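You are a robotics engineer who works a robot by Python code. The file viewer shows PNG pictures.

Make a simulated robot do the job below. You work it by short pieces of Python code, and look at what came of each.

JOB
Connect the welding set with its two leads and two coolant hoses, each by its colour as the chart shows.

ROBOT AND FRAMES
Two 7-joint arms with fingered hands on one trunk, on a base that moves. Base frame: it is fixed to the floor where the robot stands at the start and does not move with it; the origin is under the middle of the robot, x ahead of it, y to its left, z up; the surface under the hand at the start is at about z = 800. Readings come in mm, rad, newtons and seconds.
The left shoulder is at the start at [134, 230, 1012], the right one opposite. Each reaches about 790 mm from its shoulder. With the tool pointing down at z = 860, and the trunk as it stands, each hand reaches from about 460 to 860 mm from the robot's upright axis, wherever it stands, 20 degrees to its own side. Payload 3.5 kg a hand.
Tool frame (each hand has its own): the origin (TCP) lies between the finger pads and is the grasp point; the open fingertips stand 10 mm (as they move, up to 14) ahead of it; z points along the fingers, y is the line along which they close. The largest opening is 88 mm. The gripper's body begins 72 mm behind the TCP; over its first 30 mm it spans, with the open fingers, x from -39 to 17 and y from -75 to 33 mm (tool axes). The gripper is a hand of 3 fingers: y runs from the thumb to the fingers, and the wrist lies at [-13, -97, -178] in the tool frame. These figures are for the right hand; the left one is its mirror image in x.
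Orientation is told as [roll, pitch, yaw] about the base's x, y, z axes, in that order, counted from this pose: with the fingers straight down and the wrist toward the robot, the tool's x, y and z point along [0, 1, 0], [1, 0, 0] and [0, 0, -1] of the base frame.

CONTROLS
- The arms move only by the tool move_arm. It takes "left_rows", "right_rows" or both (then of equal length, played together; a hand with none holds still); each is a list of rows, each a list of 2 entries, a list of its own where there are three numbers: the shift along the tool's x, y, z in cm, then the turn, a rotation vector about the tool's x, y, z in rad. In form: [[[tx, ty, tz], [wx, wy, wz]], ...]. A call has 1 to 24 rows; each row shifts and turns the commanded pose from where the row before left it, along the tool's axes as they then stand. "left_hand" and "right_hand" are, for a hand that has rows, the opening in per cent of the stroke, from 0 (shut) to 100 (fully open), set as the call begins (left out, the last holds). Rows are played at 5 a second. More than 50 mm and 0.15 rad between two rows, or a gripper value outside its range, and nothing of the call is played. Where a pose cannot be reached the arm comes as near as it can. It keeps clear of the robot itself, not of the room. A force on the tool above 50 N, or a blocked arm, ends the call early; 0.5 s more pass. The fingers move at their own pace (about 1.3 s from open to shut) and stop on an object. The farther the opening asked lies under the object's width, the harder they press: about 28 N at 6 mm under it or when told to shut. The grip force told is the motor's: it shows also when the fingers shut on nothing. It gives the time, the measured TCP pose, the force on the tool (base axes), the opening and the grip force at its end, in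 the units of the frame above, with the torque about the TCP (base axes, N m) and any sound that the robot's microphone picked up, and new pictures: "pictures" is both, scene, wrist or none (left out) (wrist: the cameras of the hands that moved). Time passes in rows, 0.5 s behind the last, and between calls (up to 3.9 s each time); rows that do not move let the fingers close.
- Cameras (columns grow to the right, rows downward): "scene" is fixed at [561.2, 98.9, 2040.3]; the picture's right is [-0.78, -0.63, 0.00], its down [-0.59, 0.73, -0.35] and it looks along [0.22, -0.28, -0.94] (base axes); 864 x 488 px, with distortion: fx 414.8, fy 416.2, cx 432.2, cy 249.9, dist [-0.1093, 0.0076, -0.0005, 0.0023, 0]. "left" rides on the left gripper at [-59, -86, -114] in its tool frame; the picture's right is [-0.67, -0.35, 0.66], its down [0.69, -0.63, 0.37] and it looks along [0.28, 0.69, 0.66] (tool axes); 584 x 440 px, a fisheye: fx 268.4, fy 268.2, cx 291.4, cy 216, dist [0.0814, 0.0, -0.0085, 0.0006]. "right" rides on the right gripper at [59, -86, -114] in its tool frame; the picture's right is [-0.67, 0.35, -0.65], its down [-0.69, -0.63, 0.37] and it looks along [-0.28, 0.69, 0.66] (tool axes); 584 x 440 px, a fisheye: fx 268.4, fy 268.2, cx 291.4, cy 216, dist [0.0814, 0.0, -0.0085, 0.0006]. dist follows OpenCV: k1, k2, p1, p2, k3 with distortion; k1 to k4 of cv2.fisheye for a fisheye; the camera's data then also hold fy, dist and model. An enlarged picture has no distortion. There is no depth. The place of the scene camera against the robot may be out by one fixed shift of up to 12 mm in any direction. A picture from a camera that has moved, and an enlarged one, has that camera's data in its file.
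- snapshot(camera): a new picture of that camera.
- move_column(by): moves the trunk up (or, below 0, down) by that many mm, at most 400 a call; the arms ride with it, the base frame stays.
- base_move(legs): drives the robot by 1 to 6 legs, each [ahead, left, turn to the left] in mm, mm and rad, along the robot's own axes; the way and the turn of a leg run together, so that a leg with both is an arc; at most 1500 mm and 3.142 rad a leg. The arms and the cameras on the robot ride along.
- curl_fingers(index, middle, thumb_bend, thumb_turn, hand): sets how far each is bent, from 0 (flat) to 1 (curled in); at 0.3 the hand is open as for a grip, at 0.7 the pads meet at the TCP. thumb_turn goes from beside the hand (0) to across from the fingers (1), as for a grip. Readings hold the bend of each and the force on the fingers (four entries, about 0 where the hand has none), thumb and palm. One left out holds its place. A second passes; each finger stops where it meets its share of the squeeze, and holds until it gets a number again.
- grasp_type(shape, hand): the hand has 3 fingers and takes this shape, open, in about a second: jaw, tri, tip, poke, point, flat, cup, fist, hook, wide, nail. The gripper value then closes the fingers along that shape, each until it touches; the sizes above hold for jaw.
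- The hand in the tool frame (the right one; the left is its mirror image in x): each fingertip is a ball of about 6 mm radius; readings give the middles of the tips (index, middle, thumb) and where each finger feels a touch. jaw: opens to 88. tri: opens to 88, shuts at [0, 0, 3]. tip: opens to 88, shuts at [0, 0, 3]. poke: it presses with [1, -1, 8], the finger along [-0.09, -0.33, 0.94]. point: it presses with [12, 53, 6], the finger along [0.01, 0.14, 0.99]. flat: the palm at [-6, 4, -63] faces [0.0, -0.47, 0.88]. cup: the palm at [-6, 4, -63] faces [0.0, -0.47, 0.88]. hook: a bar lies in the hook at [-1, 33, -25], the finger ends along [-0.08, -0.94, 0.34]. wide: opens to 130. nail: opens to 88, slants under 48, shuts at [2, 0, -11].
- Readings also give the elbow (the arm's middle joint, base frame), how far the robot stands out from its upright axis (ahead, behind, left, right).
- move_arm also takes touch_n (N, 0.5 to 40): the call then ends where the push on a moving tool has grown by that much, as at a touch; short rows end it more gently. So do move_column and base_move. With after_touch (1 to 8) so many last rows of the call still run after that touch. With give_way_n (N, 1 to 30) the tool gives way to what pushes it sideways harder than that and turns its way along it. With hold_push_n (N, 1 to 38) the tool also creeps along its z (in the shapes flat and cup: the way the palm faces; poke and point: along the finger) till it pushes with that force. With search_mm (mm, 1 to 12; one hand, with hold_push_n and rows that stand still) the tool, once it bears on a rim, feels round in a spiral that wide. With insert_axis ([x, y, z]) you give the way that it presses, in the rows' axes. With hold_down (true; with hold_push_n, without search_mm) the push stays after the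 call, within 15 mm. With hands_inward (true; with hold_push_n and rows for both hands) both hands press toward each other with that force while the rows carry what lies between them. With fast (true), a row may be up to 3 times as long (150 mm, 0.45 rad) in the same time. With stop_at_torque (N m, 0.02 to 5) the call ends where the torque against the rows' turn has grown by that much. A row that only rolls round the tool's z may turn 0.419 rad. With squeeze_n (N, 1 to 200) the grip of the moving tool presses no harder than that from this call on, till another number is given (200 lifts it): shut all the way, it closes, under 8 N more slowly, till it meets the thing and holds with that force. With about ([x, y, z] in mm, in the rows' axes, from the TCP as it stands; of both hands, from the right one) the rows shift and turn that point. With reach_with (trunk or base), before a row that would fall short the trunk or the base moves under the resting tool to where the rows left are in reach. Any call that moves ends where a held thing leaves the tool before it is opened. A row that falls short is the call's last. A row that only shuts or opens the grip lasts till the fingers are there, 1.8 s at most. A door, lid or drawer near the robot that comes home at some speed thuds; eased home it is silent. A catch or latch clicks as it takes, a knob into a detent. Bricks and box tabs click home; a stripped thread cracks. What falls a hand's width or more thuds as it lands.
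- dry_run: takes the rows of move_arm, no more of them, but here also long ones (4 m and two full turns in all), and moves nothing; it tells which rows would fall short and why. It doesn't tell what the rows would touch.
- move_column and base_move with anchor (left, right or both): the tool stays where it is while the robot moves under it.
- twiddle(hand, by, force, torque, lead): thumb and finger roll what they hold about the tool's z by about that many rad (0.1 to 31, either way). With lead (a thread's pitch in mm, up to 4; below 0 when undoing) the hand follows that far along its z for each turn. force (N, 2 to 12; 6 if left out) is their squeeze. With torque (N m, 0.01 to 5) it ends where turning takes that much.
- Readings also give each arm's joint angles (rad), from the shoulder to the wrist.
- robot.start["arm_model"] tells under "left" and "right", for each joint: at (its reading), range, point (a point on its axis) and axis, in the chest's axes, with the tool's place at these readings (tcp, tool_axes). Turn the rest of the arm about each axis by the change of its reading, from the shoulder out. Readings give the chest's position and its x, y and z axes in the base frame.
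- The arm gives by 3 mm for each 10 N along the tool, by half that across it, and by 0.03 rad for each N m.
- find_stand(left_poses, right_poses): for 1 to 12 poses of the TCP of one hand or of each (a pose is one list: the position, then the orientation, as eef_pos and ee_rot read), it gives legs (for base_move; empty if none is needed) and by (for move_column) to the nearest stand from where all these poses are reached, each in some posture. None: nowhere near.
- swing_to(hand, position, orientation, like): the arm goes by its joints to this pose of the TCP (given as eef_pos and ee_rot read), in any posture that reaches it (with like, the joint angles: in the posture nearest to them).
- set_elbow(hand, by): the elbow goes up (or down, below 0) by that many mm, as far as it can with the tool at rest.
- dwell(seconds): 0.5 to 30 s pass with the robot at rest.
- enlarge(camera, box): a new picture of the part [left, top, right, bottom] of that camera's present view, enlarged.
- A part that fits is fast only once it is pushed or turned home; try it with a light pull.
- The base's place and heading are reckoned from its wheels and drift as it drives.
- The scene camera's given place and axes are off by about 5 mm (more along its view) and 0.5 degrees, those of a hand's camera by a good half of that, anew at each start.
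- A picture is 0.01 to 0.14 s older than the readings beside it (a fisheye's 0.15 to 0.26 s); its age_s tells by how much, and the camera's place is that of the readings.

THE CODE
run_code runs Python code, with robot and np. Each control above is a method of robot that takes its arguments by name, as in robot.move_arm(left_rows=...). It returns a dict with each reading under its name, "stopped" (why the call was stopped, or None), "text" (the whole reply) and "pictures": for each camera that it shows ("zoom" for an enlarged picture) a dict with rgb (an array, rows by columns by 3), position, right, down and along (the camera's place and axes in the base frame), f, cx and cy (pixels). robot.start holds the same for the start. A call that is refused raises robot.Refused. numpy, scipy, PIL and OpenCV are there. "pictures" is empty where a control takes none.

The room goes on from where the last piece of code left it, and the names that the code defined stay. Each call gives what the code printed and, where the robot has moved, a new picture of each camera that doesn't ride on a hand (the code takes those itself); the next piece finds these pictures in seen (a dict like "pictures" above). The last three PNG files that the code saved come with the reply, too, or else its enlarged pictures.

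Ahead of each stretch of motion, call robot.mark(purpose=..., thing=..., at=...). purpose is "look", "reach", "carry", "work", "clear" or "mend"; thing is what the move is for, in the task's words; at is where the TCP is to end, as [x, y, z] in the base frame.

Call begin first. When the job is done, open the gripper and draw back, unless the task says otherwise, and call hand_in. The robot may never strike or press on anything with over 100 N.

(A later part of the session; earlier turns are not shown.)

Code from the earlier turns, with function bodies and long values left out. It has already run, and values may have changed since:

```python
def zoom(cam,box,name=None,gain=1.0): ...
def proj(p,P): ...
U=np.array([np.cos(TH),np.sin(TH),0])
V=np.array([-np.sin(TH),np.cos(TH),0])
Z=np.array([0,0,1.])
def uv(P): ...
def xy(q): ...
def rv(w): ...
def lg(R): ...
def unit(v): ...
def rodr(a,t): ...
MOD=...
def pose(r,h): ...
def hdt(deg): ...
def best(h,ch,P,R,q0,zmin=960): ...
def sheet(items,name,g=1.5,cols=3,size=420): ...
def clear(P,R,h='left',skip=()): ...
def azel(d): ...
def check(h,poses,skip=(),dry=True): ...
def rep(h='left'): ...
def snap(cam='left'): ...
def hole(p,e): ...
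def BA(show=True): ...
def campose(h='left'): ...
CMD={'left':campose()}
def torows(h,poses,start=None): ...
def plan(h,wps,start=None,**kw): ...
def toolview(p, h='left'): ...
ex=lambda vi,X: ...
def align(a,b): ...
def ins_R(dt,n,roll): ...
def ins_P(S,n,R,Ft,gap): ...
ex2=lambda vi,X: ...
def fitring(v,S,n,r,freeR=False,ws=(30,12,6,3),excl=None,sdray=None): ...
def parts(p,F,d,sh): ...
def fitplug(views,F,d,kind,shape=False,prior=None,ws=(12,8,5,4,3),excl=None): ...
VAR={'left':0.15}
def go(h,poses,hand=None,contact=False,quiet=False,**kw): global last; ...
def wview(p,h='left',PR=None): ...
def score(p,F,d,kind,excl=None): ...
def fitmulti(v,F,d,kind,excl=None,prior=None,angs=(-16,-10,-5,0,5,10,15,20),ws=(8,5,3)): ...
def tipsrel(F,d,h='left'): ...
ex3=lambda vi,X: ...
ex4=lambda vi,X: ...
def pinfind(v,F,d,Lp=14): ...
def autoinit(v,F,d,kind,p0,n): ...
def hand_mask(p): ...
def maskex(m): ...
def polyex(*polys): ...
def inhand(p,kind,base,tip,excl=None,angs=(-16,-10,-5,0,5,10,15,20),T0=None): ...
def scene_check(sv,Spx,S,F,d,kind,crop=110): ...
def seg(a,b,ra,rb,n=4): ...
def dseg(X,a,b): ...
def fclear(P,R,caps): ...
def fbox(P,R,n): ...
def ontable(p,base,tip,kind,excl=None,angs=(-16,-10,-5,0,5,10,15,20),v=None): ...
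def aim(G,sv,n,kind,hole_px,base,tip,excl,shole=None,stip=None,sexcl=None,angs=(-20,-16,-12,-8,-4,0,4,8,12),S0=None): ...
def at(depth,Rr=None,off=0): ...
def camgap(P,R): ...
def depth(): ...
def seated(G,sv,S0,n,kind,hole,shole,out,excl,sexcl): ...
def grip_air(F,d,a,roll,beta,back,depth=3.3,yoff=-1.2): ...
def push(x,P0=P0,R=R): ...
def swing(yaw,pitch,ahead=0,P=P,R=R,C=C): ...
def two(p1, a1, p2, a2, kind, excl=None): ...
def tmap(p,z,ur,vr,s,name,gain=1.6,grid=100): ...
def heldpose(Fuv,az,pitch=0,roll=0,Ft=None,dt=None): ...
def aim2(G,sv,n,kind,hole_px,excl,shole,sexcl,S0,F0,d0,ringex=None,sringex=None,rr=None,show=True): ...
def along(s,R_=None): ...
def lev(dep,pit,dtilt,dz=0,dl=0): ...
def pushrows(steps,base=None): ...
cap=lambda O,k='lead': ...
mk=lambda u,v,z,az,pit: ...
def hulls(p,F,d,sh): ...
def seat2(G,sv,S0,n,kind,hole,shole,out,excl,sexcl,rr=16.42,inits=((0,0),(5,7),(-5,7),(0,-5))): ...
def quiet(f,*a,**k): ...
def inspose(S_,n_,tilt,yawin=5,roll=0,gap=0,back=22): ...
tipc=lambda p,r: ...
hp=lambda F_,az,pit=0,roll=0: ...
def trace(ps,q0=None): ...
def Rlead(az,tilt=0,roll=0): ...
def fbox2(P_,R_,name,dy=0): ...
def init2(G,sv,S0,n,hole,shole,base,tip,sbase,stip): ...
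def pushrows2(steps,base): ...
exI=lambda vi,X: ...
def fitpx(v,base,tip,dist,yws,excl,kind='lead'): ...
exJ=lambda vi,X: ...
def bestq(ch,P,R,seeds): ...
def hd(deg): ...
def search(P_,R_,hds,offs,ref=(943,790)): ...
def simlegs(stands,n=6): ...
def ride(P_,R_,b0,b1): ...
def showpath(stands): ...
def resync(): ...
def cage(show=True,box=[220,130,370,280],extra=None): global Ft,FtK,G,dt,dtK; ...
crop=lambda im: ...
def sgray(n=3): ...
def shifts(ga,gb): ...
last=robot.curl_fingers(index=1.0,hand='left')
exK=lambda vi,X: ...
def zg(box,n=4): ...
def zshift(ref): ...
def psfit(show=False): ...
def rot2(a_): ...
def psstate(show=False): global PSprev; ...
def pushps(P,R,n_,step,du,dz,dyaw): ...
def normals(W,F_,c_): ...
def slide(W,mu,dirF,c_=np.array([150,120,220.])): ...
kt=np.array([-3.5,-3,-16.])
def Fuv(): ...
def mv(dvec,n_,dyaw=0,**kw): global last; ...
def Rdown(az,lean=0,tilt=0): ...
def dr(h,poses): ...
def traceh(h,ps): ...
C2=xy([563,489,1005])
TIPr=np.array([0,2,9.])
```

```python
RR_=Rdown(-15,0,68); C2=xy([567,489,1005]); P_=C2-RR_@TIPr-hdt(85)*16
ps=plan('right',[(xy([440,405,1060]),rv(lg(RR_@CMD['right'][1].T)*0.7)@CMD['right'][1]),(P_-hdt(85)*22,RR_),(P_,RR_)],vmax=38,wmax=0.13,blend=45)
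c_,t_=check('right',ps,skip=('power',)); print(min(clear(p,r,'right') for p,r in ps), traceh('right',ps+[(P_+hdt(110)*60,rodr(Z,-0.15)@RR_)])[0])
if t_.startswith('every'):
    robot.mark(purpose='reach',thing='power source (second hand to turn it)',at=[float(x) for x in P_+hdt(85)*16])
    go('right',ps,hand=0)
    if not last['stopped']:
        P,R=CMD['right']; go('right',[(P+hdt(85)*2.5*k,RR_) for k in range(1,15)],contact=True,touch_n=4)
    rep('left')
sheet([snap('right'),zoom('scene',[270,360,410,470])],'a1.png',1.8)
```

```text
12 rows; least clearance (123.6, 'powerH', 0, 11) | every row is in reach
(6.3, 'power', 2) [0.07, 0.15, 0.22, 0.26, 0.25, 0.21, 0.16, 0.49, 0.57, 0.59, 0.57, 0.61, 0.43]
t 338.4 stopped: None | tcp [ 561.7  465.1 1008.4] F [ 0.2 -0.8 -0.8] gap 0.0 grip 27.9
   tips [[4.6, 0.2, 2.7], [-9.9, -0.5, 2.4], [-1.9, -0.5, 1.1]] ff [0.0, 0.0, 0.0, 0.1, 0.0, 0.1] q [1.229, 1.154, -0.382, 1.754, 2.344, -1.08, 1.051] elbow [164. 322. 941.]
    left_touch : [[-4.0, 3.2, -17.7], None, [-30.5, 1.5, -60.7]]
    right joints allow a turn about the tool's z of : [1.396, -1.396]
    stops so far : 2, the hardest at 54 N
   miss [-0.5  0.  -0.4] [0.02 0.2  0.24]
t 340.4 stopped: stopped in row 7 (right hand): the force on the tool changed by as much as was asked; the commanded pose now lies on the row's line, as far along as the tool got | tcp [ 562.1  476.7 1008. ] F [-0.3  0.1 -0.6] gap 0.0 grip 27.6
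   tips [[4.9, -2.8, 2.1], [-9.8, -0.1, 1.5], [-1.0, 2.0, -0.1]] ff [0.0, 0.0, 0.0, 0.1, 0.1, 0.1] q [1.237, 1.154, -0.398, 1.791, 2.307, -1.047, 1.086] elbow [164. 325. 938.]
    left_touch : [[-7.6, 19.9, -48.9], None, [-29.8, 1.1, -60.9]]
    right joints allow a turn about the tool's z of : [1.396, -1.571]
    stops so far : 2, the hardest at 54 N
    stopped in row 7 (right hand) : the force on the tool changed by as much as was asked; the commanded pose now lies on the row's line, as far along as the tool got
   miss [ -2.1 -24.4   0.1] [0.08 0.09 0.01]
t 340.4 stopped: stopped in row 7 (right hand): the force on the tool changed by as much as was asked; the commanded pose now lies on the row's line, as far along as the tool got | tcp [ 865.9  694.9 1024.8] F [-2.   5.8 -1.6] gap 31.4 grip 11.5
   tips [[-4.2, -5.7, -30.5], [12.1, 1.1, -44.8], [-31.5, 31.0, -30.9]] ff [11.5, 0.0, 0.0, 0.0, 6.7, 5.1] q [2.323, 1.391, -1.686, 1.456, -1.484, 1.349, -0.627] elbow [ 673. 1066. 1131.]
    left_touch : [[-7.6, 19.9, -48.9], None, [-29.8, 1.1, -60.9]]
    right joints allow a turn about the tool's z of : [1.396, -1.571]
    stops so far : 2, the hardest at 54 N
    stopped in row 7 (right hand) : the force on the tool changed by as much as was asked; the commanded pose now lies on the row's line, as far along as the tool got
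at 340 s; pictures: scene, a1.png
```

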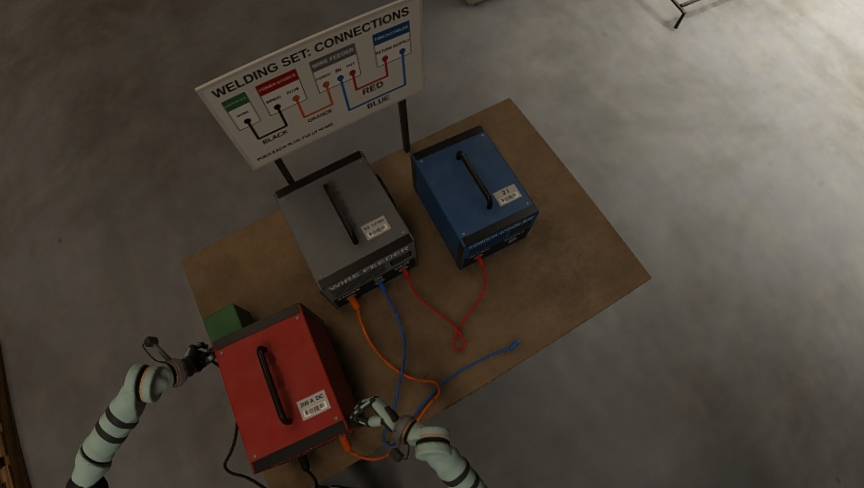

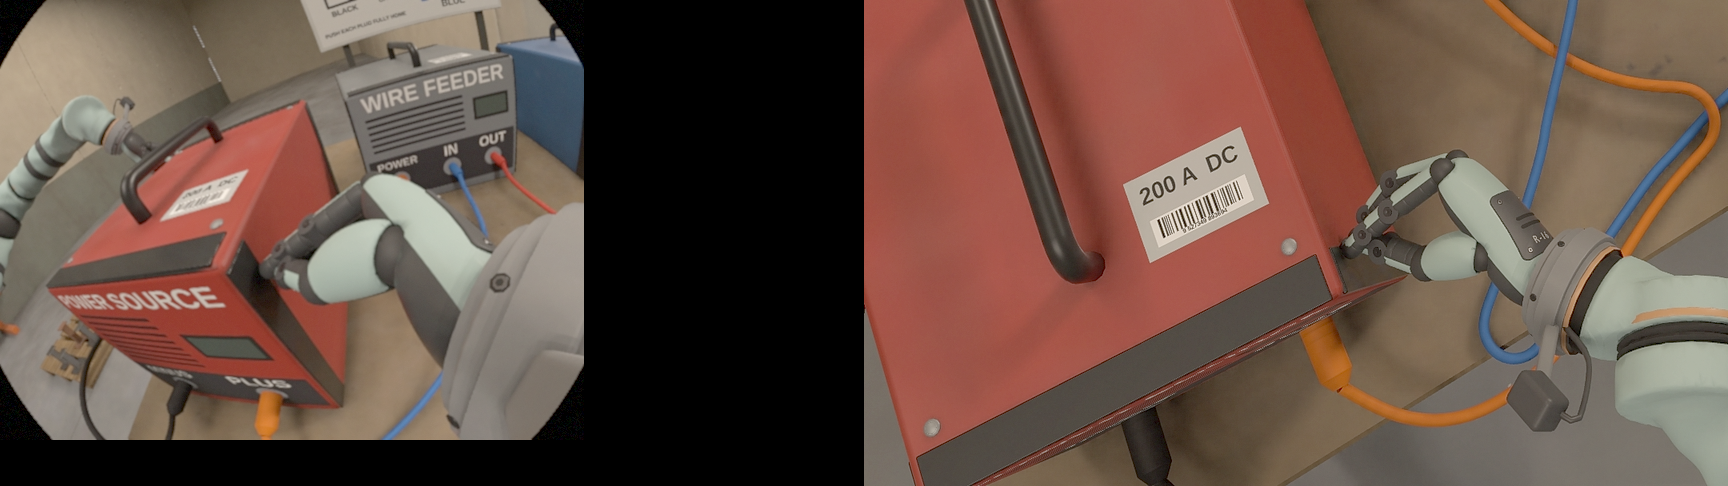

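```python
ktr=np.array([0,0,8.])
def mv2(dl,dr_,n_,dyaw=0,**kw):
    global last
    pl,pr=[],[]
    for h_,k_,d_,o_ in (('left',kt,dl,pl),('right',ktr,dr_,pr)):
        P,R=CMD[h_]; c_=P+R@k_
        for k in range(1,n_+1):
            R_=rodr(Z,np.radians(dyaw*k/n_))@R; o_.append((c_+xy(d_(k/n_) if callable(d_) else np.array(d_,float)*k/n_)-R_@k_,R_))
    last=robot.move_arm(left_rows=torows('left',pl),right_rows=torows('right',pr),**kw)
    if last['stopped']:
        print('STOP',last['stopped']); resync(); CMD['right']=pose(last,'right')
    else: CMD['left']=pl[-1]; CMD['right']=pr[-1]
    fs=[uv(np.array(last[h_+'_wrist_force'])) for h_ in ('left','right')]
    print('t',last['t'],'L',uv(pose(last,'left')[0]).round(1),fs[0].round(1),'R',uv(pose(last,'right')[0]).round(1),fs[1].round(1),last['left_finger forces'],last['right_fingertips'])
    return [np.linalg.norm(f) for f in fs]
def arc(c_,icr,deg,extra=(0,0,0)):
    r_=np.array(c_[:2],float)-icr
    return lambda s:np.r_[rot2(np.radians(deg*s))@r_-r_,0]+np.array(extra,float)*s
resync()
robot.mark(purpose='work',thing='power source (turn its rear clear of the WORK socket)',at=[float(x) for x in CMD['left'][0]-V*40])
f=mv2([-3,-14,1.5],[-2.5,14,0],5)
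if not last['stopped']:
    f=mv2(arc([865,709],[685,622],-4,(0,-1,0)),arc([563,490],[685,622],-4,(0,1,0)),9,-3,touch_n=float(np.clip(45-max(f),5,25)))
psstate(True)
```

```text
base [160. 891.] -35.5
t 341.6 L [ 864.6  693.4 1023.6] [ 0.2 39.6 -5.5] R [ 561.7  476.7 1008.4] [  4.  -37.   -1.8] [40.6, 3.0, 0.0, 0.0, 6.7, 5.6] [[4.9, -2.8, 2.1], [-9.8, -0.1, 1.5], [-1.0, 2.0, -0.1]]
STOP stopped in row 3 (left hand): the force on the tool changed by as much as was asked; the commanded pose now lies on the row's line, as far along as the tool got
base [157. 890.] -35.8
t 342.9 L [ 864.6  694.4 1025.8] [1.5 5.7 1. ] R [ 559.3  477.8 1010.2] [-0.5 -2.   1.2] [13.4, 0.1, 0.1, 0.1, 7.3, 5.9] [[4.9, -2.8, 2.1], [-9.8, -0.1, 1.5], [-1.0, 2.0, -0.1]]
screws 4 turn -5.2 deg centre shift [-0.8 -7.2] corners RL,RR,FR,FL [[879.0, 708.0], [860.0, 469.0], [537.0, 494.0], [555.0, 734.0]] res 0.3
at 343 s; pictures: scene, a2.png
```

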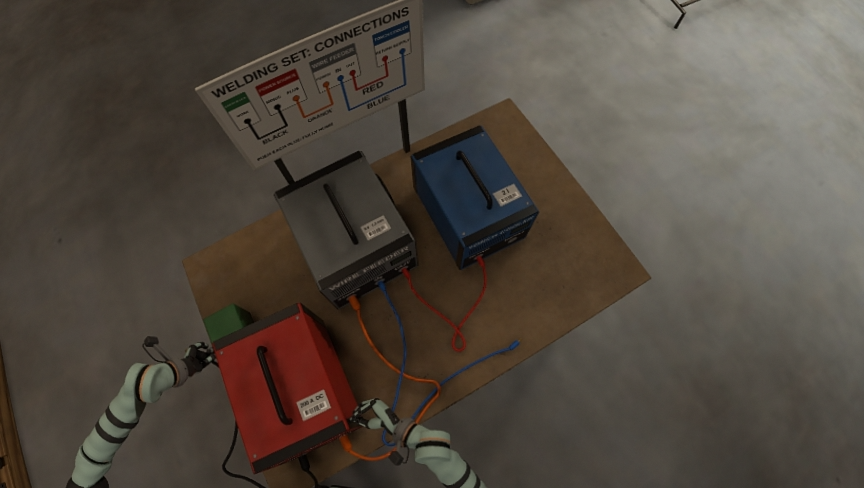

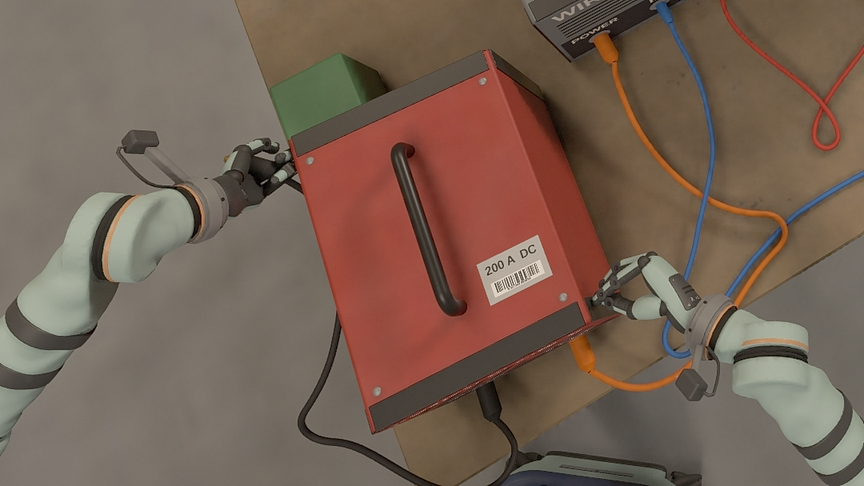

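```python
resync(); CMD['right']=pose(last,'right')
f=mv2([-7.5,-9.5,0.5],[-6.5,10,0],5)
psstate()
```

```text
base [157. 890.] -35.8
t 344.4 L [ 865.1  692.5 1025.9] [13.4 30.6  0.2] R [ 556.2  478.1 1010.6] [  7.3 -29.    1. ] [36.7, 0.0, 0.1, 0.1, 7.2, 5.5] [[5.2, -0.8, 2.0], [-9.8, -0.1, 1.5], [-1.3, 3.2, -0.5]]
screws 4 turn -5.2 deg centre shift [-0.9 -7.2] corners RL,RR,FR,FL [[879.0, 708.0], [860.0, 469.0], [537.0, 494.0], [555.0, 734.0]] res 0.3
at 344 s; pictures: scene, 961_zoom.png
```

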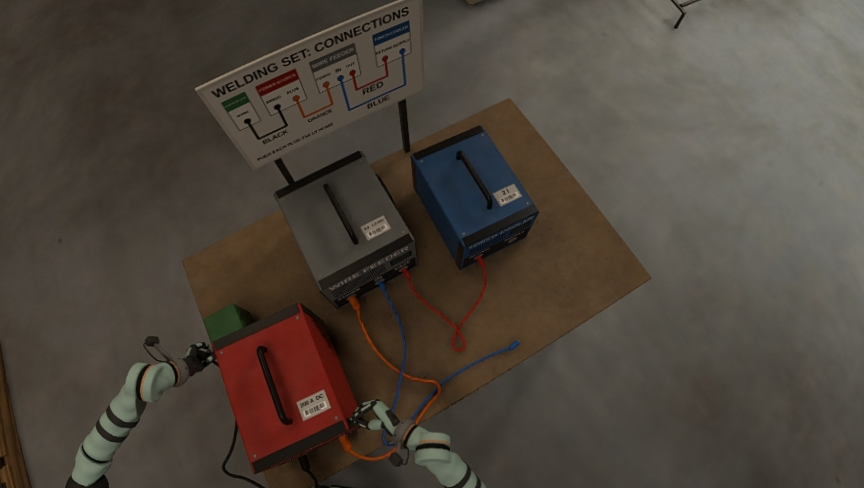

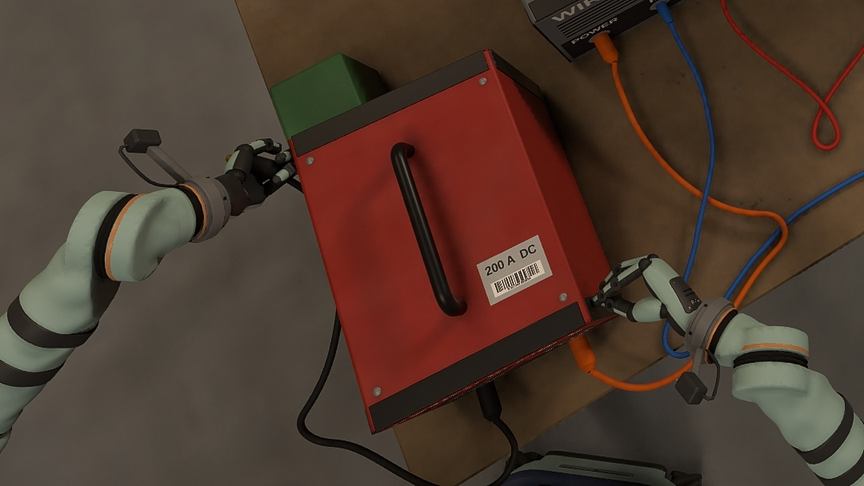

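```python
f=mv2([-2,-2.8,0.5],[-5,2.2,0],3)
psstate();
```

```text
t 345.5 L [ 865.   692.1 1025.9] [19.3 34.9  0.7] R [ 552.3  477.8 1010.5] [ 10.  -34.4   1.1] [41.5, 0.1, 0.0, 0.0, 7.1, 5.6] [[4.9, 2.5, 3.6], [-9.8, -0.1, 1.5], [-0.3, 4.4, -0.7]]
screws 4 turn -5.2 deg centre shift [-0.8 -7.1] corners RL,RR,FR,FL [[879.0, 708.0], [860.0, 469.0], [537.0, 495.0], [555.0, 734.0]] res 0.3
at 346 s; pictures: scene, 964_zoom.png
```

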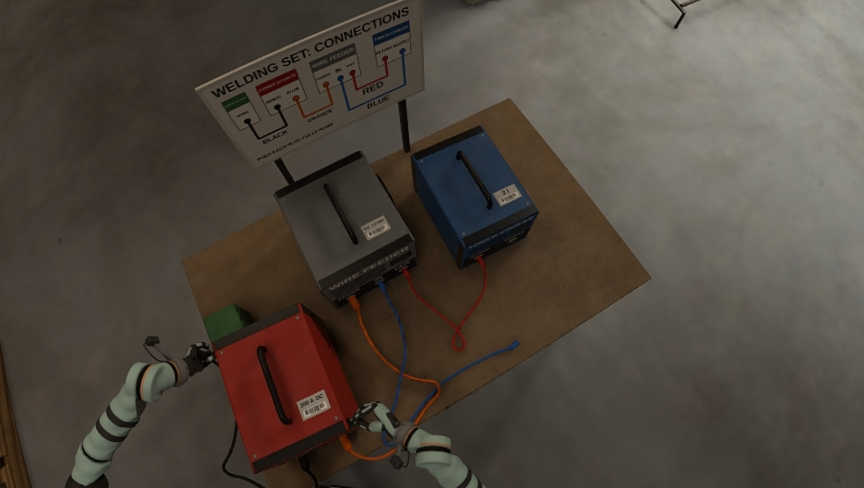

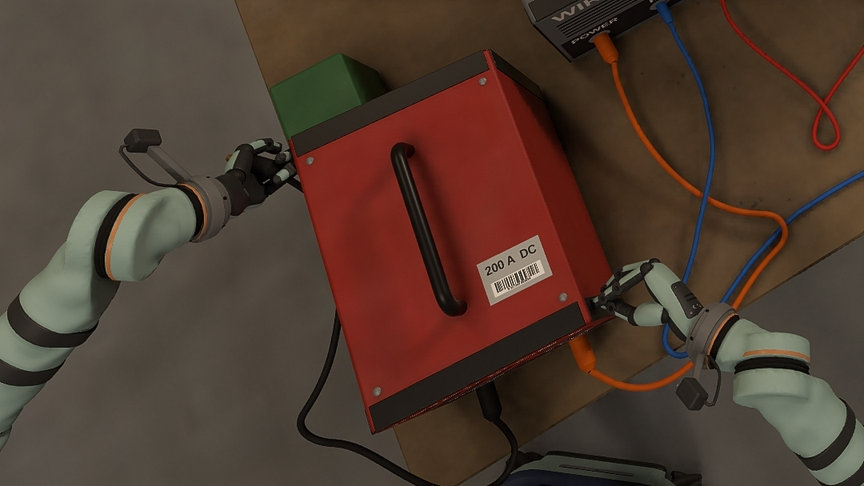

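```python
def rows2(dl,dr_,n_,yl=0,yr=0):
    pl,pr=[],[]
    for h_,k_,d_,o_,y_ in (('left',kt,dl,pl,yl),('right',ktr,dr_,pr,yr)):
        P,R=CMD[h_]; c_=P+R@k_
        for k in range(1,n_+1):
            R_=rodr(Z,np.radians(y_*k/n_))@R; o_.append((c_+xy(d_(k/n_) if callable(d_) else np.array(d_,float)*k/n_)-R_@k_,R_))
    return pl,pr
def play2(pl,pr,**kw):
    global last
    last=robot.move_arm(left_rows=torows('left',pl),right_rows=torows('right',pr),**kw)
    if last['stopped']:
        print('STOP',last['stopped']); resync(); CMD['right']=pose(last,'right')
    else: CMD['left']=pl[-1]; CMD['right']=pr[-1]
    fs=[uv(np.array(last[h_+'_wrist_force'])) for h_ in ('left','right')]
    print('t',last['t'],'L',uv(pose(last,'left')[0]).round(1),fs[0].round(1),'R',uv(pose(last,'right')[0]).round(1),fs[1].round(1),last['left_finger forces'],last['right_fingertips'])
    return [np.linalg.norm(f) for f in fs]
ktr=np.array([0,2,8.])
pl,pr=rows2([-0.5,-0.6,0.3],[-3,0.5,0],6,0,20)
t_=dr('right',pr); print(t_,traceh('right',pr)[0])
if t_.startswith('every'):
    f=play2(pl,pr); psstate(True)
```

```text
every row is in reach [0.61, 0.54, 0.47, 0.4, 0.34, 0.27]
t 349.9 L [ 864.1  691.4 1024.4] [15.2 35.6  1.7] R [ 554.1  476.7 1009.1] [ 21.1 -36.5   2.8] [25.3, 16.0, 0.0, 0.0, 7.0, 5.3] [[5.1, 2.8, 2.9], [-8.9, -1.2, 0.8], [-0.8, 8.4, -3.5]]
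screws 4 turn -5.2 deg centre shift [-0.9 -7.3] corners RL,RR,FR,FL [[879.0, 708.0], [860.0, 469.0], [537.0, 494.0], [555.0, 734.0]] res 0.2
at 350 s; pictures: scene, a2.png
```

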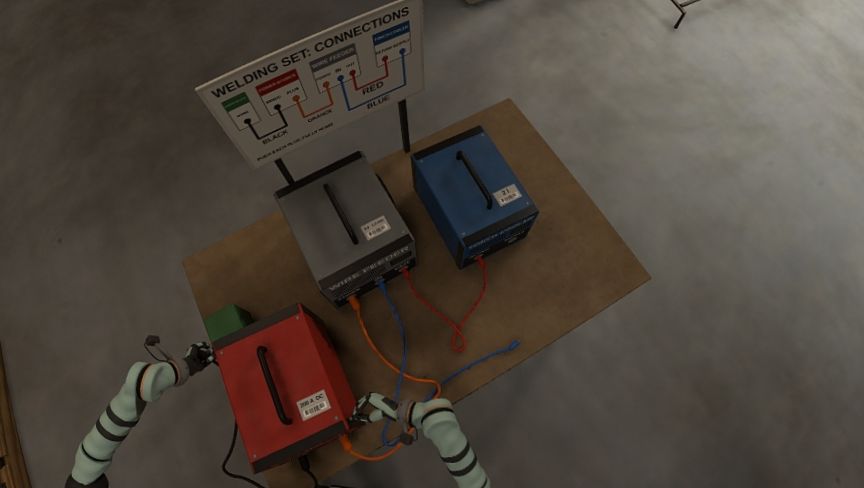

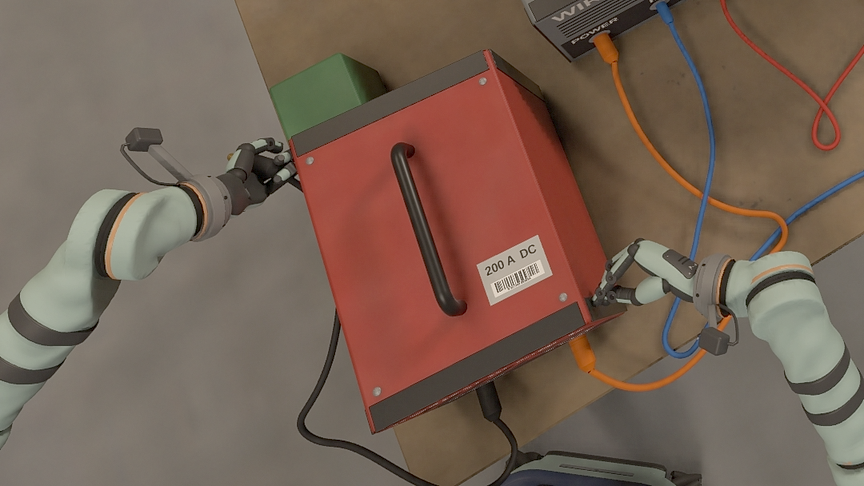

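```python
f=play2(*rows2([-2.4,-1.6,0.3],[-1.0,0.2,0],3)); psstate();
```

```text
t 350.8 L [ 863.9  691.4 1024.7] [24.4 38.6  0. ] R [ 554.9  476.  1010.7] [ 19.7 -38.2   2.4] [27.1, 17.7, 0.1, 0.0, 6.9, 5.3] [[4.1, 2.5, 3.2], [-8.9, -1.2, 0.8], [-0.6, 8.3, -3.1]]
screws 4 turn -5.2 deg centre shift [-0.9 -7.2] corners RL,RR,FR,FL [[879.0, 708.0], [860.0, 469.0], [537.0, 495.0], [555.0, 734.0]] res 0.3
at 352 s; pictures: scene, 971_zoom.png
```

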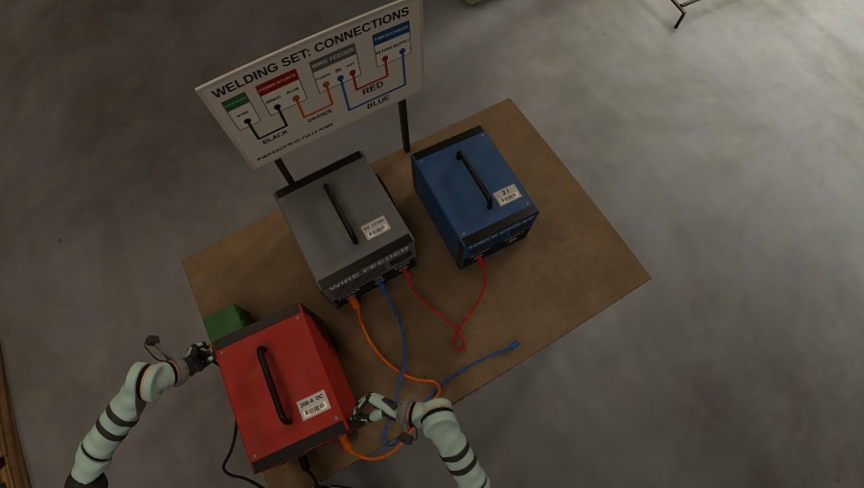

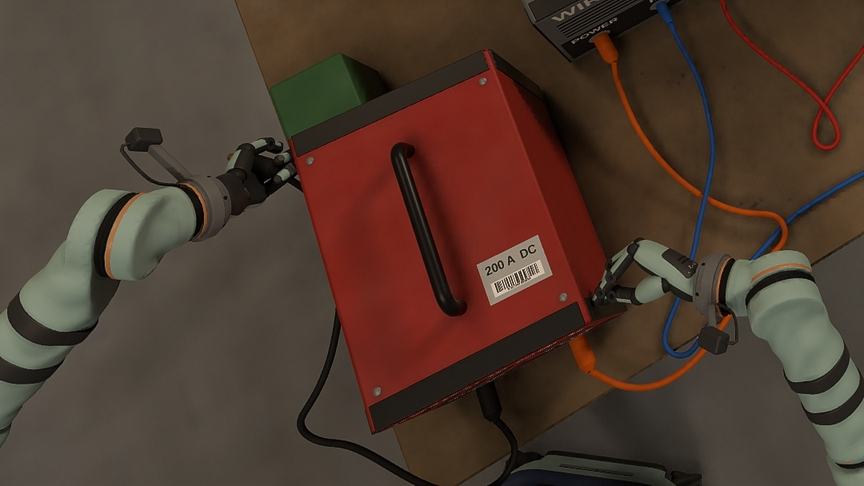

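```python
Pl,Rl=pose(last,'left'); Pr,Rr_=pose(last,'right')
Rl=CMD['left'][1]; Rr_=CMD['right'][1]
tl=Pl+xy([28,32,-6]); tr=Pr+xy([2,-9,0])
pl=plan('left',[(Pl+xy([0,14,0]),Rl),(tl,Rl)],vmax=14,blend=14); n_=len(pl)
P0=CMD['right'][0]; pr=[(P0+(tr-P0)*min(1,(k+1)/3),Rr_) for k in range(n_)]
robot.mark(purpose='look',thing='power source corner at the earth block tab',at=[float(x) for x in tl])
play2(pl,pr); resync(); psstate()
f9=snap('left'); f9v=wview(f9); px=proj(f9v,xy([880,708,802]))[0]; print(px,uv(f9v['position']))
W9=zoom('left',[int(px[0]-30),int(px[1]-30),int(px[0]+30),int(px[1]+30)]); W9v=wview(W9)
sheet([f9,W9],'a1.png',2.2); print(last['left_touch'],last['left_fingertips'])
```

```text
t 354.4 L [ 892.5  718.5 1018.2] [-0.6  1.2 -0.8] R [ 558.   468.1 1010.6] [-0.4  1.  -1.2] [6.7, 0.0, 0.0, 0.0, 6.8, 5.5] [[5.5, -3.0, 1.0], [-9.6, -4.0, -0.6], [-1.5, 8.9, -2.7]]
base [157. 890.] -35.7
screws 4 turn -5.2 deg centre shift [-0.9 -7.1] corners RL,RR,FR,FL [[879.0, 708.0], [860.0, 469.0], [537.0, 495.0], [555.0, 734.0]] res 0.3
[270.007 182.124] [ 924.436  802.739 1140.782]
[[-9.4, 21.3, -49.4], None, [-30.5, 4.5, -56.9]] [[-5.1, -2.8, -34.9], [12.1, 4.3, -45.9], [-30.9, 31.0, -30.5]]
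at 354 s; pictures: scene, a1.png
```

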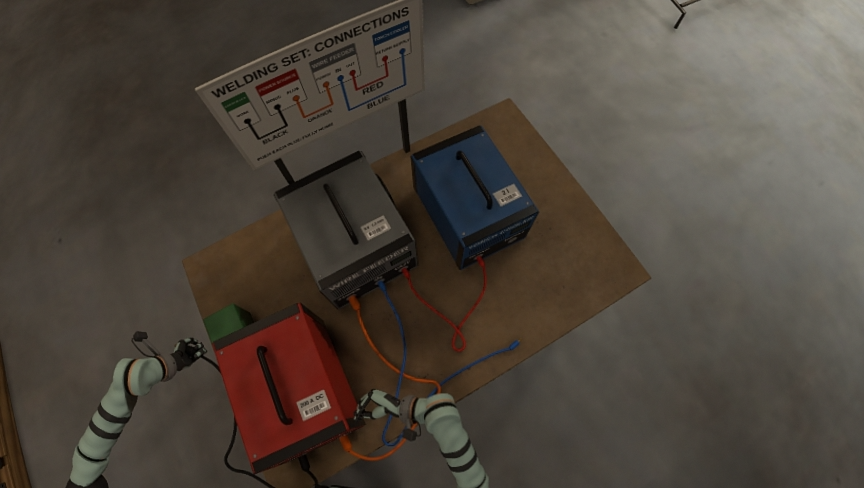

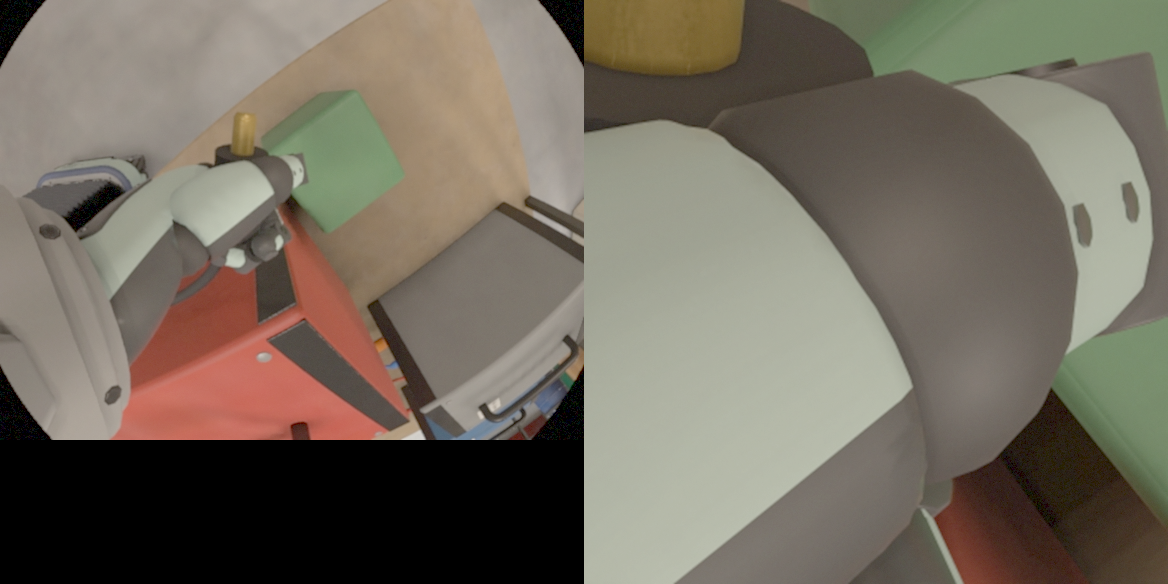

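```python
rng=np.random.default_rng(0)
def util(FL,FR,rl,rr,W=140,mut=1.0,cap0=90,c=110):
    Fu=FL[0]+FR[0]; Fv=FL[1]+FR[1]; tau=rl[0]*FL[1]-rl[1]*FL[0]+rr[0]*FR[1]-rr[1]*FR[0]
    k=103/c**2; drift=Fu-k*tau
    if drift>0:
        N=drift/(1+k*(103+172*mut)); Fu-=N; Fv+=mut*N; tau+=N*(103+172*mut)
    n_=np.sqrt(Fu**2+Fv**2+(tau/c)**2); cap=cap0*(W-FL[2]-FR[2])/W
    vel=np.array([Fu-k*tau,Fv+172*tau/c**2])/n_
    return n_/cap,vel
print('last try',util([-24.4,-38.6,0],[-19.7,38.2,-2],[158,100],[-145,-115]))
nl=np.array([-0.09,-0.996]); tl_=np.array([-0.996,0.09])
for mu_f in (0.6,0.75,0.9):
  for W in (125,180):
    bst=[]
    for _ in range(30000):
        fs=[]
        for s in (1,-1):
            r_=mu_f*np.sqrt(rng.uniform(0.5,1)); a_=rng.uniform(0,np.pi/2); v_=np.r_[s*nl+tl_*r_*np.cos(a_),r_*np.sin(a_)]; fs.append(unit(v_)*44)
        ur=rng.uniform(-145,60); ul=rng.uniform(60,158)
        u_,vel=util(fs[0],fs[1],[ul,114-0.09*ul],[ur,-127-0.09*ur],W); bst.append((u_,vel.round(2),fs[0].round(0),fs[1].round(0),round(ul),round(ur)))
    b=max(bst,key=lambda t:t[0]); print(mu_f,W,b)
```

```text
last try (np.float64(0.9784151521548967), array([-0.   , -0.949]))
0.6 125 (np.float64(1.1265578633503237), array([ 0.  , -0.76]), array([-10., -38.,  19.]), array([-17.,  40.,   9.]), 156, -144)
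0.6 180 (np.float64(1.0409641182854057), array([ 0.  , -0.86]), array([-21., -36.,  14.]), array([-17.,  40.,   8.]), 155, -139)
0.75 125 (np.float64(1.2246900491633153), array([ 0.  , -0.86]), array([-20., -34.,  20.]), array([-17.,  38.,  15.]), 151, -145)
0.75 180 (np.float64(1.1096482603965427), array([ 0.  , -0.86]), array([-18., -34.,  22.]), array([-20.,  37.,  11.]), 144, -145)
0.9 125 (np.float64(1.3216088226278857), array([ 0.  , -0.86]), array([-14., -33.,  26.]), array([-20.,  35.,  18.]), 152, -138)
0.9 180 (np.float64(1.1789867197093842), array([-0.  , -0.91]), array([-21., -31.,  23.]), array([-23.,  36.,  12.]), 154, -143)
at 354 s; pictures: none, as the robot has not moved
```

```python
Rl=CMD['left'][1]; CMD['right']=(pose(last,'right')[0],CMD['right'][1]); Rr_=CMD['right'][1]
Rr2=Rr_@rv(np.array([0,np.radians(8),0])); 
if azel(Rr2[:,2])[1]<azel(Rr_[:,2])[1]: Rr2=Rr_@rv(np.array([0,np.radians(-8),0]))
pl=plan('left',[(xy([866,708,1010]),Rl),(xy([863,696.5,1008]),Rl)],vmax=14,blend=14); n_=len(pl)
P0=CMD['right'][0]; tr=xy([563,475,1000]); w_=lg(Rr2@Rr_.T)
pr=[(P0+(tr-P0)*(k+1)/n_-V*4*np.sin(np.pi*(k+1)/n_),rv(w_*(k+1)/n_)@Rr_) for k in range(n_)]
print(n_,azel(Rr2[:,2]),dr('right',pr+[(tr+xy([-25,25,10]),Rr2)]),dr('left',pl))
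robot.mark(purpose='work',thing='power source (turn its rear clear of the WORK socket)',at=[float(x) for x in xy([868,680,1015])])
play2(pl,pr)
TL=unit(np.array([18,34,-20.])); TR=unit(np.array([19,-37,-14.]))
def forces(): return [uv(np.array(last[h_+'_wrist_force'])) for h_ in ('left','right')]
f=play2(*rows2([-8,-11,8],[-7.5,11,5.5],5))
for i in range(3):
    if last['stopped']: break
    FL,FR=forces(); dl=-(TL*43-FL)/2.7; dr_=-(TR*43-FR)/2.9
    dl=dl*min(1,5/np.linalg.norm(dl)); dr_=dr_*min(1,5/np.linalg.norm(dr_))
    f=play2(*rows2(dl,dr_,2)); T,a_=psstate()
    if a_<np.radians(-5.6): break
print(last['left_touch'])
```

```text
4 (93.9, -14.0) every row is in reach every row is in reach
t 355.6 L [ 859.8  697.7 1009.1] [ 0.5 -0.4  0.9] R [ 562.1  475.2 1000.2] [-0.  -0.4  0. ] [6.8, 0.0, 0.0, 0.0, 6.8, 5.3] [[5.5, -3.0, 1.0], [-9.6, -4.0, -0.6], [-1.6, 8.2, -2.6]]
t 357.0 L [ 857.6  691.7 1014.4] [ 1.6 15.  -7. ] R [ 558.4  480.  1002.9] [  7.8 -17.5  -6.3] [17.5, 3.7, 0.0, 0.0, 8.1, 5.4] [[3.8, -3.9, 1.0], [-9.4, -4.5, -1.5], [-1.6, 8.2, -2.6]]
t 357.6 L [ 858.5  692.  1015.2] [ 6.7 26.8 -8.8] R [ 558.6  480.2 1003.1] [ 12.  -28.4 -10.7] [19.5, 12.6, 0.1, 0.0, 6.1, 4.2] [[3.8, -3.9, 1.0], [-9.4, -4.5, -1.5], [-1.6, 8.2, -2.6]]
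screws 4 turn -5.2 deg centre shift [-0.8 -7.1] corners RL,RR,FR,FL [[879.0, 708.0], [860.0, 469.0], [537.0, 495.0], [555.0, 734.0]] res 0.4
t 358.3 L [ 856.9  691.5 1016. ] [ 12.9  31.5 -11.3] R [ 558.3  480.1 1003.2] [ 15.6 -34.3 -11.6] [17.0, 20.2, 0.0, 0.1, 6.7, 5.1] [[3.8, -3.9, 1.0], [-9.4, -4.5, -1.5], [-1.6, 8.2, -2.6]]
screws 4 turn -5.2 deg centre shift [-0.8 -7.2] corners RL,RR,FR,FL [[879.0, 708.0], [860.0, 469.0], [537.0, 495.0], [555.0, 734.0]] res 0.3
t 358.9 L [ 856.7  691.4 1019.1] [ 15.7  38.3 -13.8] R [ 557.8  480.  1003.3] [ 18.1 -40.3 -13.9] [15.2, 28.5, 0.1, 0.0, 6.6, 4.9] [[3.8, -3.9, 1.0], [-9.4, -4.5, -1.5], [-1.6, 8.2, -2.6]]
screws 4 turn -5.2 deg centre shift [-0.9 -7.2] corners RL,RR,FR,FL [[879.0, 708.0], [860.0, 469.0], [537.0, 495.0], [555.0, 734.0]] res 0.3
[[-4.7, 10.4, -17.9], [10.0, 4.7, -24.0], [-31.2, 4.1, -57.0]]
at 359 s; pictures: scene, 984_zoom.png, 986_zoom.png, 988_zoom.png
```

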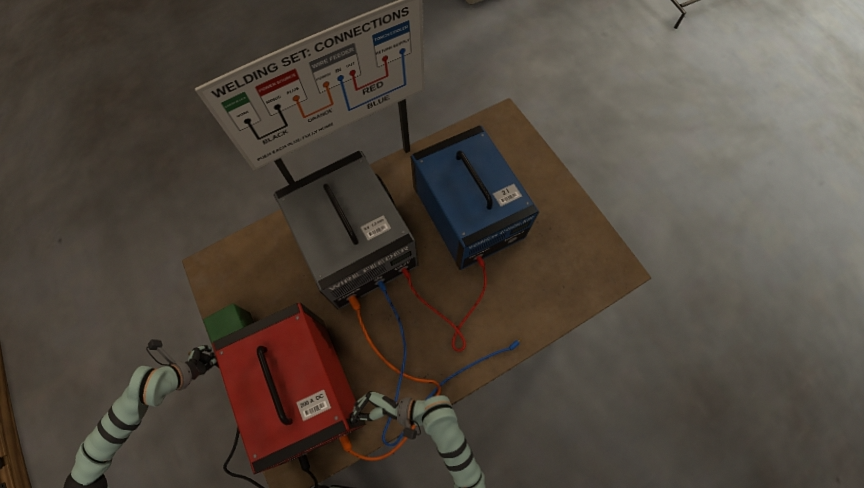

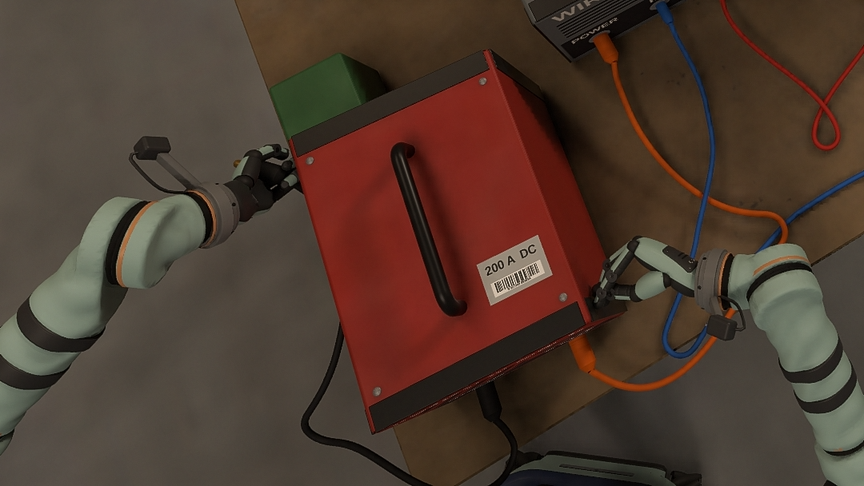

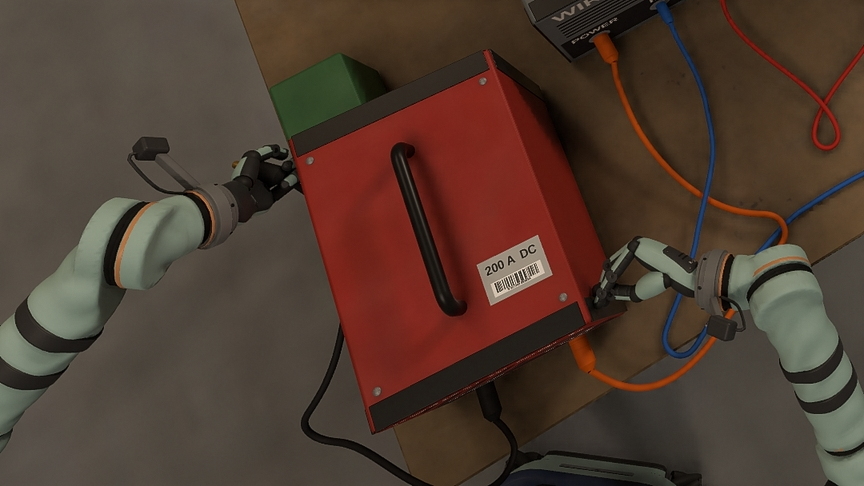

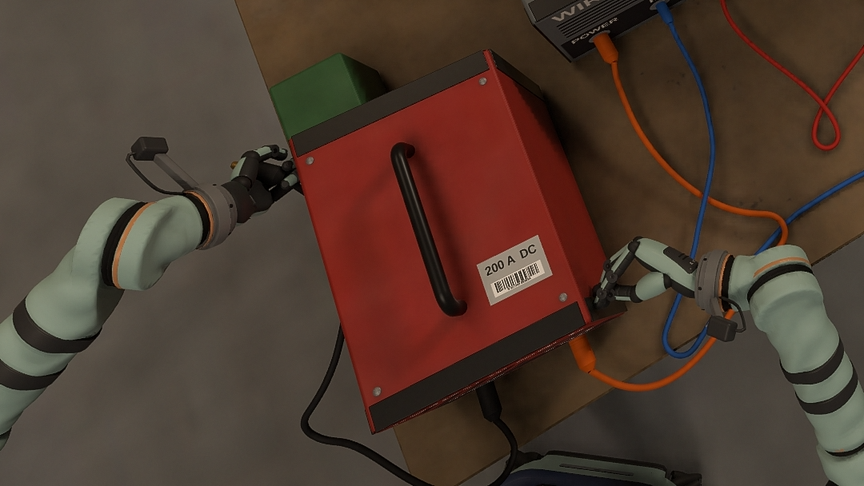

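```python
Pl=pose(last,'left')[0]; Rl=CMD['left'][1]; Pr=pose(last,'right')[0]; Rr_=CMD['right'][1]
for yw in (-15,-28,-40):
    R_=rodr(Z,np.radians(yw))@Rl; c_=np.array([19,10,-20.]); P_=xy([884,688,1000])-R_@c_
    ps=plan('left',[(Pl+V*14,Rl),(P_+V*50+U*8,R_),(P_+U*8,R_),(P_-U*30+V*20,R_)],vmax=30,blend=25)
    t_=traceh('left',ps); print('L',yw,len(ps),dr('left',ps)[:90],t_[0][-4:],'body',uv(P_+R_@np.array([39,0,-80.])).round(0),'thumb',uv(P_+R_@np.array([-31,31,-30.])).round(0))
for nm,R_,c2 in (('front a',Rdown(-30,-50,0),[535,517,1015]),('front b',Rdown(-10,-55,0),[535,517,1015]),('front c',Rdown(-50,-35,35),[535,517,1015]),('front d',Rdown(-70,0,55),[535,517,1015]),('front e',Rdown(-40,-40,20),[535,517,1015]),('side a',Rdown(-30,0,70),[790,472,1000]),('side b',Rdown(-15,0,70),[760,475,1000]),('side c',Rdown(-40,0,70),[820,470,1000])):
    P_=xy(c2)-R_@TIPr
    mid=(Pr+xy([-45,-25,8]),Rr_) if nm[0]=='f' else (Pr+xy([20,-30,0]),Rr_)
    ps=plan('right',[(Pr-V*14,Rr_),mid,(P_-R_[:,2]*25,R_),(P_,R_)],vmax=35,blend=30)
    t_=traceh('right',ps); print(nm,azel(R_[:,2]),len(ps),dr('right',ps)[:120],t_[0][-1],t_[2])
```

```text
L -15 7 every row is in reach [1.08, 1.04, 1.08, 1.09] body [ 864.  741. 1029.] thumb [936. 703. 988.]
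L -28 9 every row is in reach [0.9, 0.84, 1.03, 1.07] body [ 877.  744. 1029.] thumb [938. 691. 988.]
L -40 10 every row is in reach [0.68, 0.56, 0.83, 0.97] body [ 889.  745. 1029.] thumb [937. 679. 988.]
front a (-30.0, -40.0) 17 right hand would fall short: row 14, 15, 16 (row 14: joint 4 at its end (1 is at the shoulder); short by 5.0 mm and 0.12 -0.08 [299. 369. 910.]
front b (-10.0, -35.0) 16 right hand would fall short: row 14, 15 (row 14: joint 4 at its end (1 is at the shoulder); short by 5.0 mm and 0.122 ra -0.11 [188. 332. 900.]
front c (0.7, -42.1) 14 right hand would fall short: row 12, 13 (row 12: joint 4 at its end (1 is at the shoulder); short by 3.0 mm and 0.07 rad -0.06 [253. 344. 920.]
front d (20.0, -35.0) 14 right hand would fall short: row 13, 14 (row 13: joint 4, 7 at its end (1 is at the shoulder); short by 3.0 mm and 0.035 -0.13 [ 192.  324. 1049.]
front e (-10.5, -46.0) 15 right hand would fall short: row 13, 14 (row 13: joint 4 at its end (1 is at the shoulder); short by 3.0 mm and 0.052 ra -0.05 [276. 355. 915.]
side a (60.0, -20.0) 9 every row is in reach 1.02 [348. 395. 949.]
side b (75.0, -20.0) 8 every row is in reach 0.84 [372. 422. 938.]
side c (50.0, -20.0) 10 every row is in reach 1.06 [ 345.  388. 1007.]
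at 359 s; pictures: scene
```

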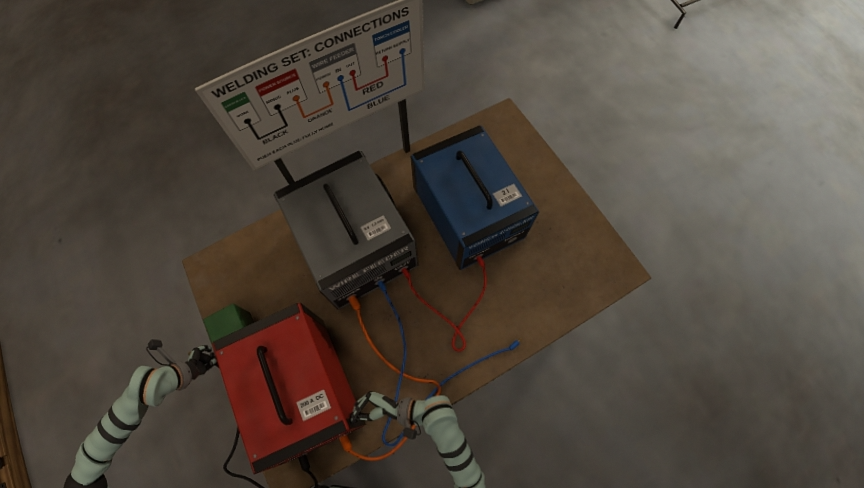

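```python
RU=Rdown(-35,0,75); Pt=xy([832,472,1005])-RU@TIPr-hdt(85)*16
pr=plan('right',[(Pr-V*16-U*2,Rr_),(Pr+xy([45,-38,0]),rv(lg(RU@Rr_.T)*0.3)@Rr_),(Pt-hdt(70)*25,RU),(Pt,RU)],vmax=34,blend=34); n_=len(pr)
tl=xy([850,745,1010]); P0=CMD['left'][0]
pl=[(P0+(tl-P0)*np.sin(min(1,(k+1)/5)*np.pi/2),Rl) for k in range(n_)]
print(n_,dr('right',pr),min(clear(p,r,'right',skip=('power',)) for p,r in pr+[(Pt+xy([14,36,0]),RU)]),[uv(p).round(0).tolist() for p,_ in pr])
robot.mark(purpose='reach',thing='power source (turn it back off the tab)',at=[float(x) for x in Pt+hdt(85)*12])
play2(pl,pr)
if not last['stopped']:
    P,R=CMD['right']; go('right',[(P+hdt(80)*2.5*k,RU) for k in range(1,15)],contact=True,touch_n=4)
resync()
f9=snap('left'); f9v=wview(f9); px=proj(f9v,xy([880,708,802]))[0]; print(px,uv(f9v['position']))
W9=zoom('left',[int(px[0]-25),int(px[1]-25),int(px[0]+25),int(px[1]+25)]); W9v=wview(W9)
sheet([f9,W9],'a1.png',2.2); psstate(True)
```

```text
11 every row is in reach (18.4, 'feeder', 5) [[553.0, 478.0, 1006.0], [571.0, 457.0, 1003.0], [601.0, 444.0, 1003.0], [632.0, 440.0, 1004.0], [664.0, 438.0, 1004.0], [696.0, 435.0, 1005.0], [728.0, 433.0, 1006.0], [760.0, 431.0, 1006.0], [792.0, 428.0, 1007.0], [818.0, 436.0, 1007.0], [824.0, 450.0, 1007.0]]
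t 361.6 L [ 851.2  746.1 1011.1] [-0.5  0.  -1.2] R [ 825.4  450.4 1008.2] [ 0.2 -0.   0. ] [6.6, 0.1, 0.0, 0.0, 7.5, 5.3] [[3.8, -3.9, 1.0], [-9.4, -4.5, -1.5], [-1.6, 8.2, -2.6]]
t 363.6 stopped: stopped in row 8 (right hand): the force on the tool changed by as much as was asked; the commanded pose now lies on the row's line, as far along as the tool got | tcp [ 826.5  464.1 1006.7] F [ 0.3 -1.   0.3] gap 0.0 grip 6.0
   tips [[4.8, -2.8, 1.0], [-8.8, -5.3, -0.8], [-1.5, 6.7, -2.0]] ff [0.0, 0.0, 0.0, 0.0, 0.0, 0.1] q [1.723, 0.478, -0.569, 0.803, 1.829, -0.791, 0.972] elbow [373. 436. 964.]
    left_touch : [[-8.5, 21.1, -49.5], None, [-31.0, 3.5, -57.4]]
    right joints allow a turn about the tool's z of : [0.524, -0.524]
    stops so far : 2, the hardest at 54 N
    stopped in row 8 (right hand) : the force on the tool changed by as much as was asked; the commanded pose now lies on the row's line, as far along as the tool got
   miss [ -4.  -20.6  -0.1] [ 0.08 -0.22  0.13]
base [157. 890.] -35.7
[308.43  180.078] [ 881.991  829.601 1133.988]
screws 4 turn -5.2 deg centre shift [-0.9 -7.2] corners RL,RR,FR,FL [[879.0, 708.0], [860.0, 469.0], [537.0, 495.0], [555.0, 734.0]] res 0.3
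at 364 s; pictures: scene, a1.png, a2.png
```

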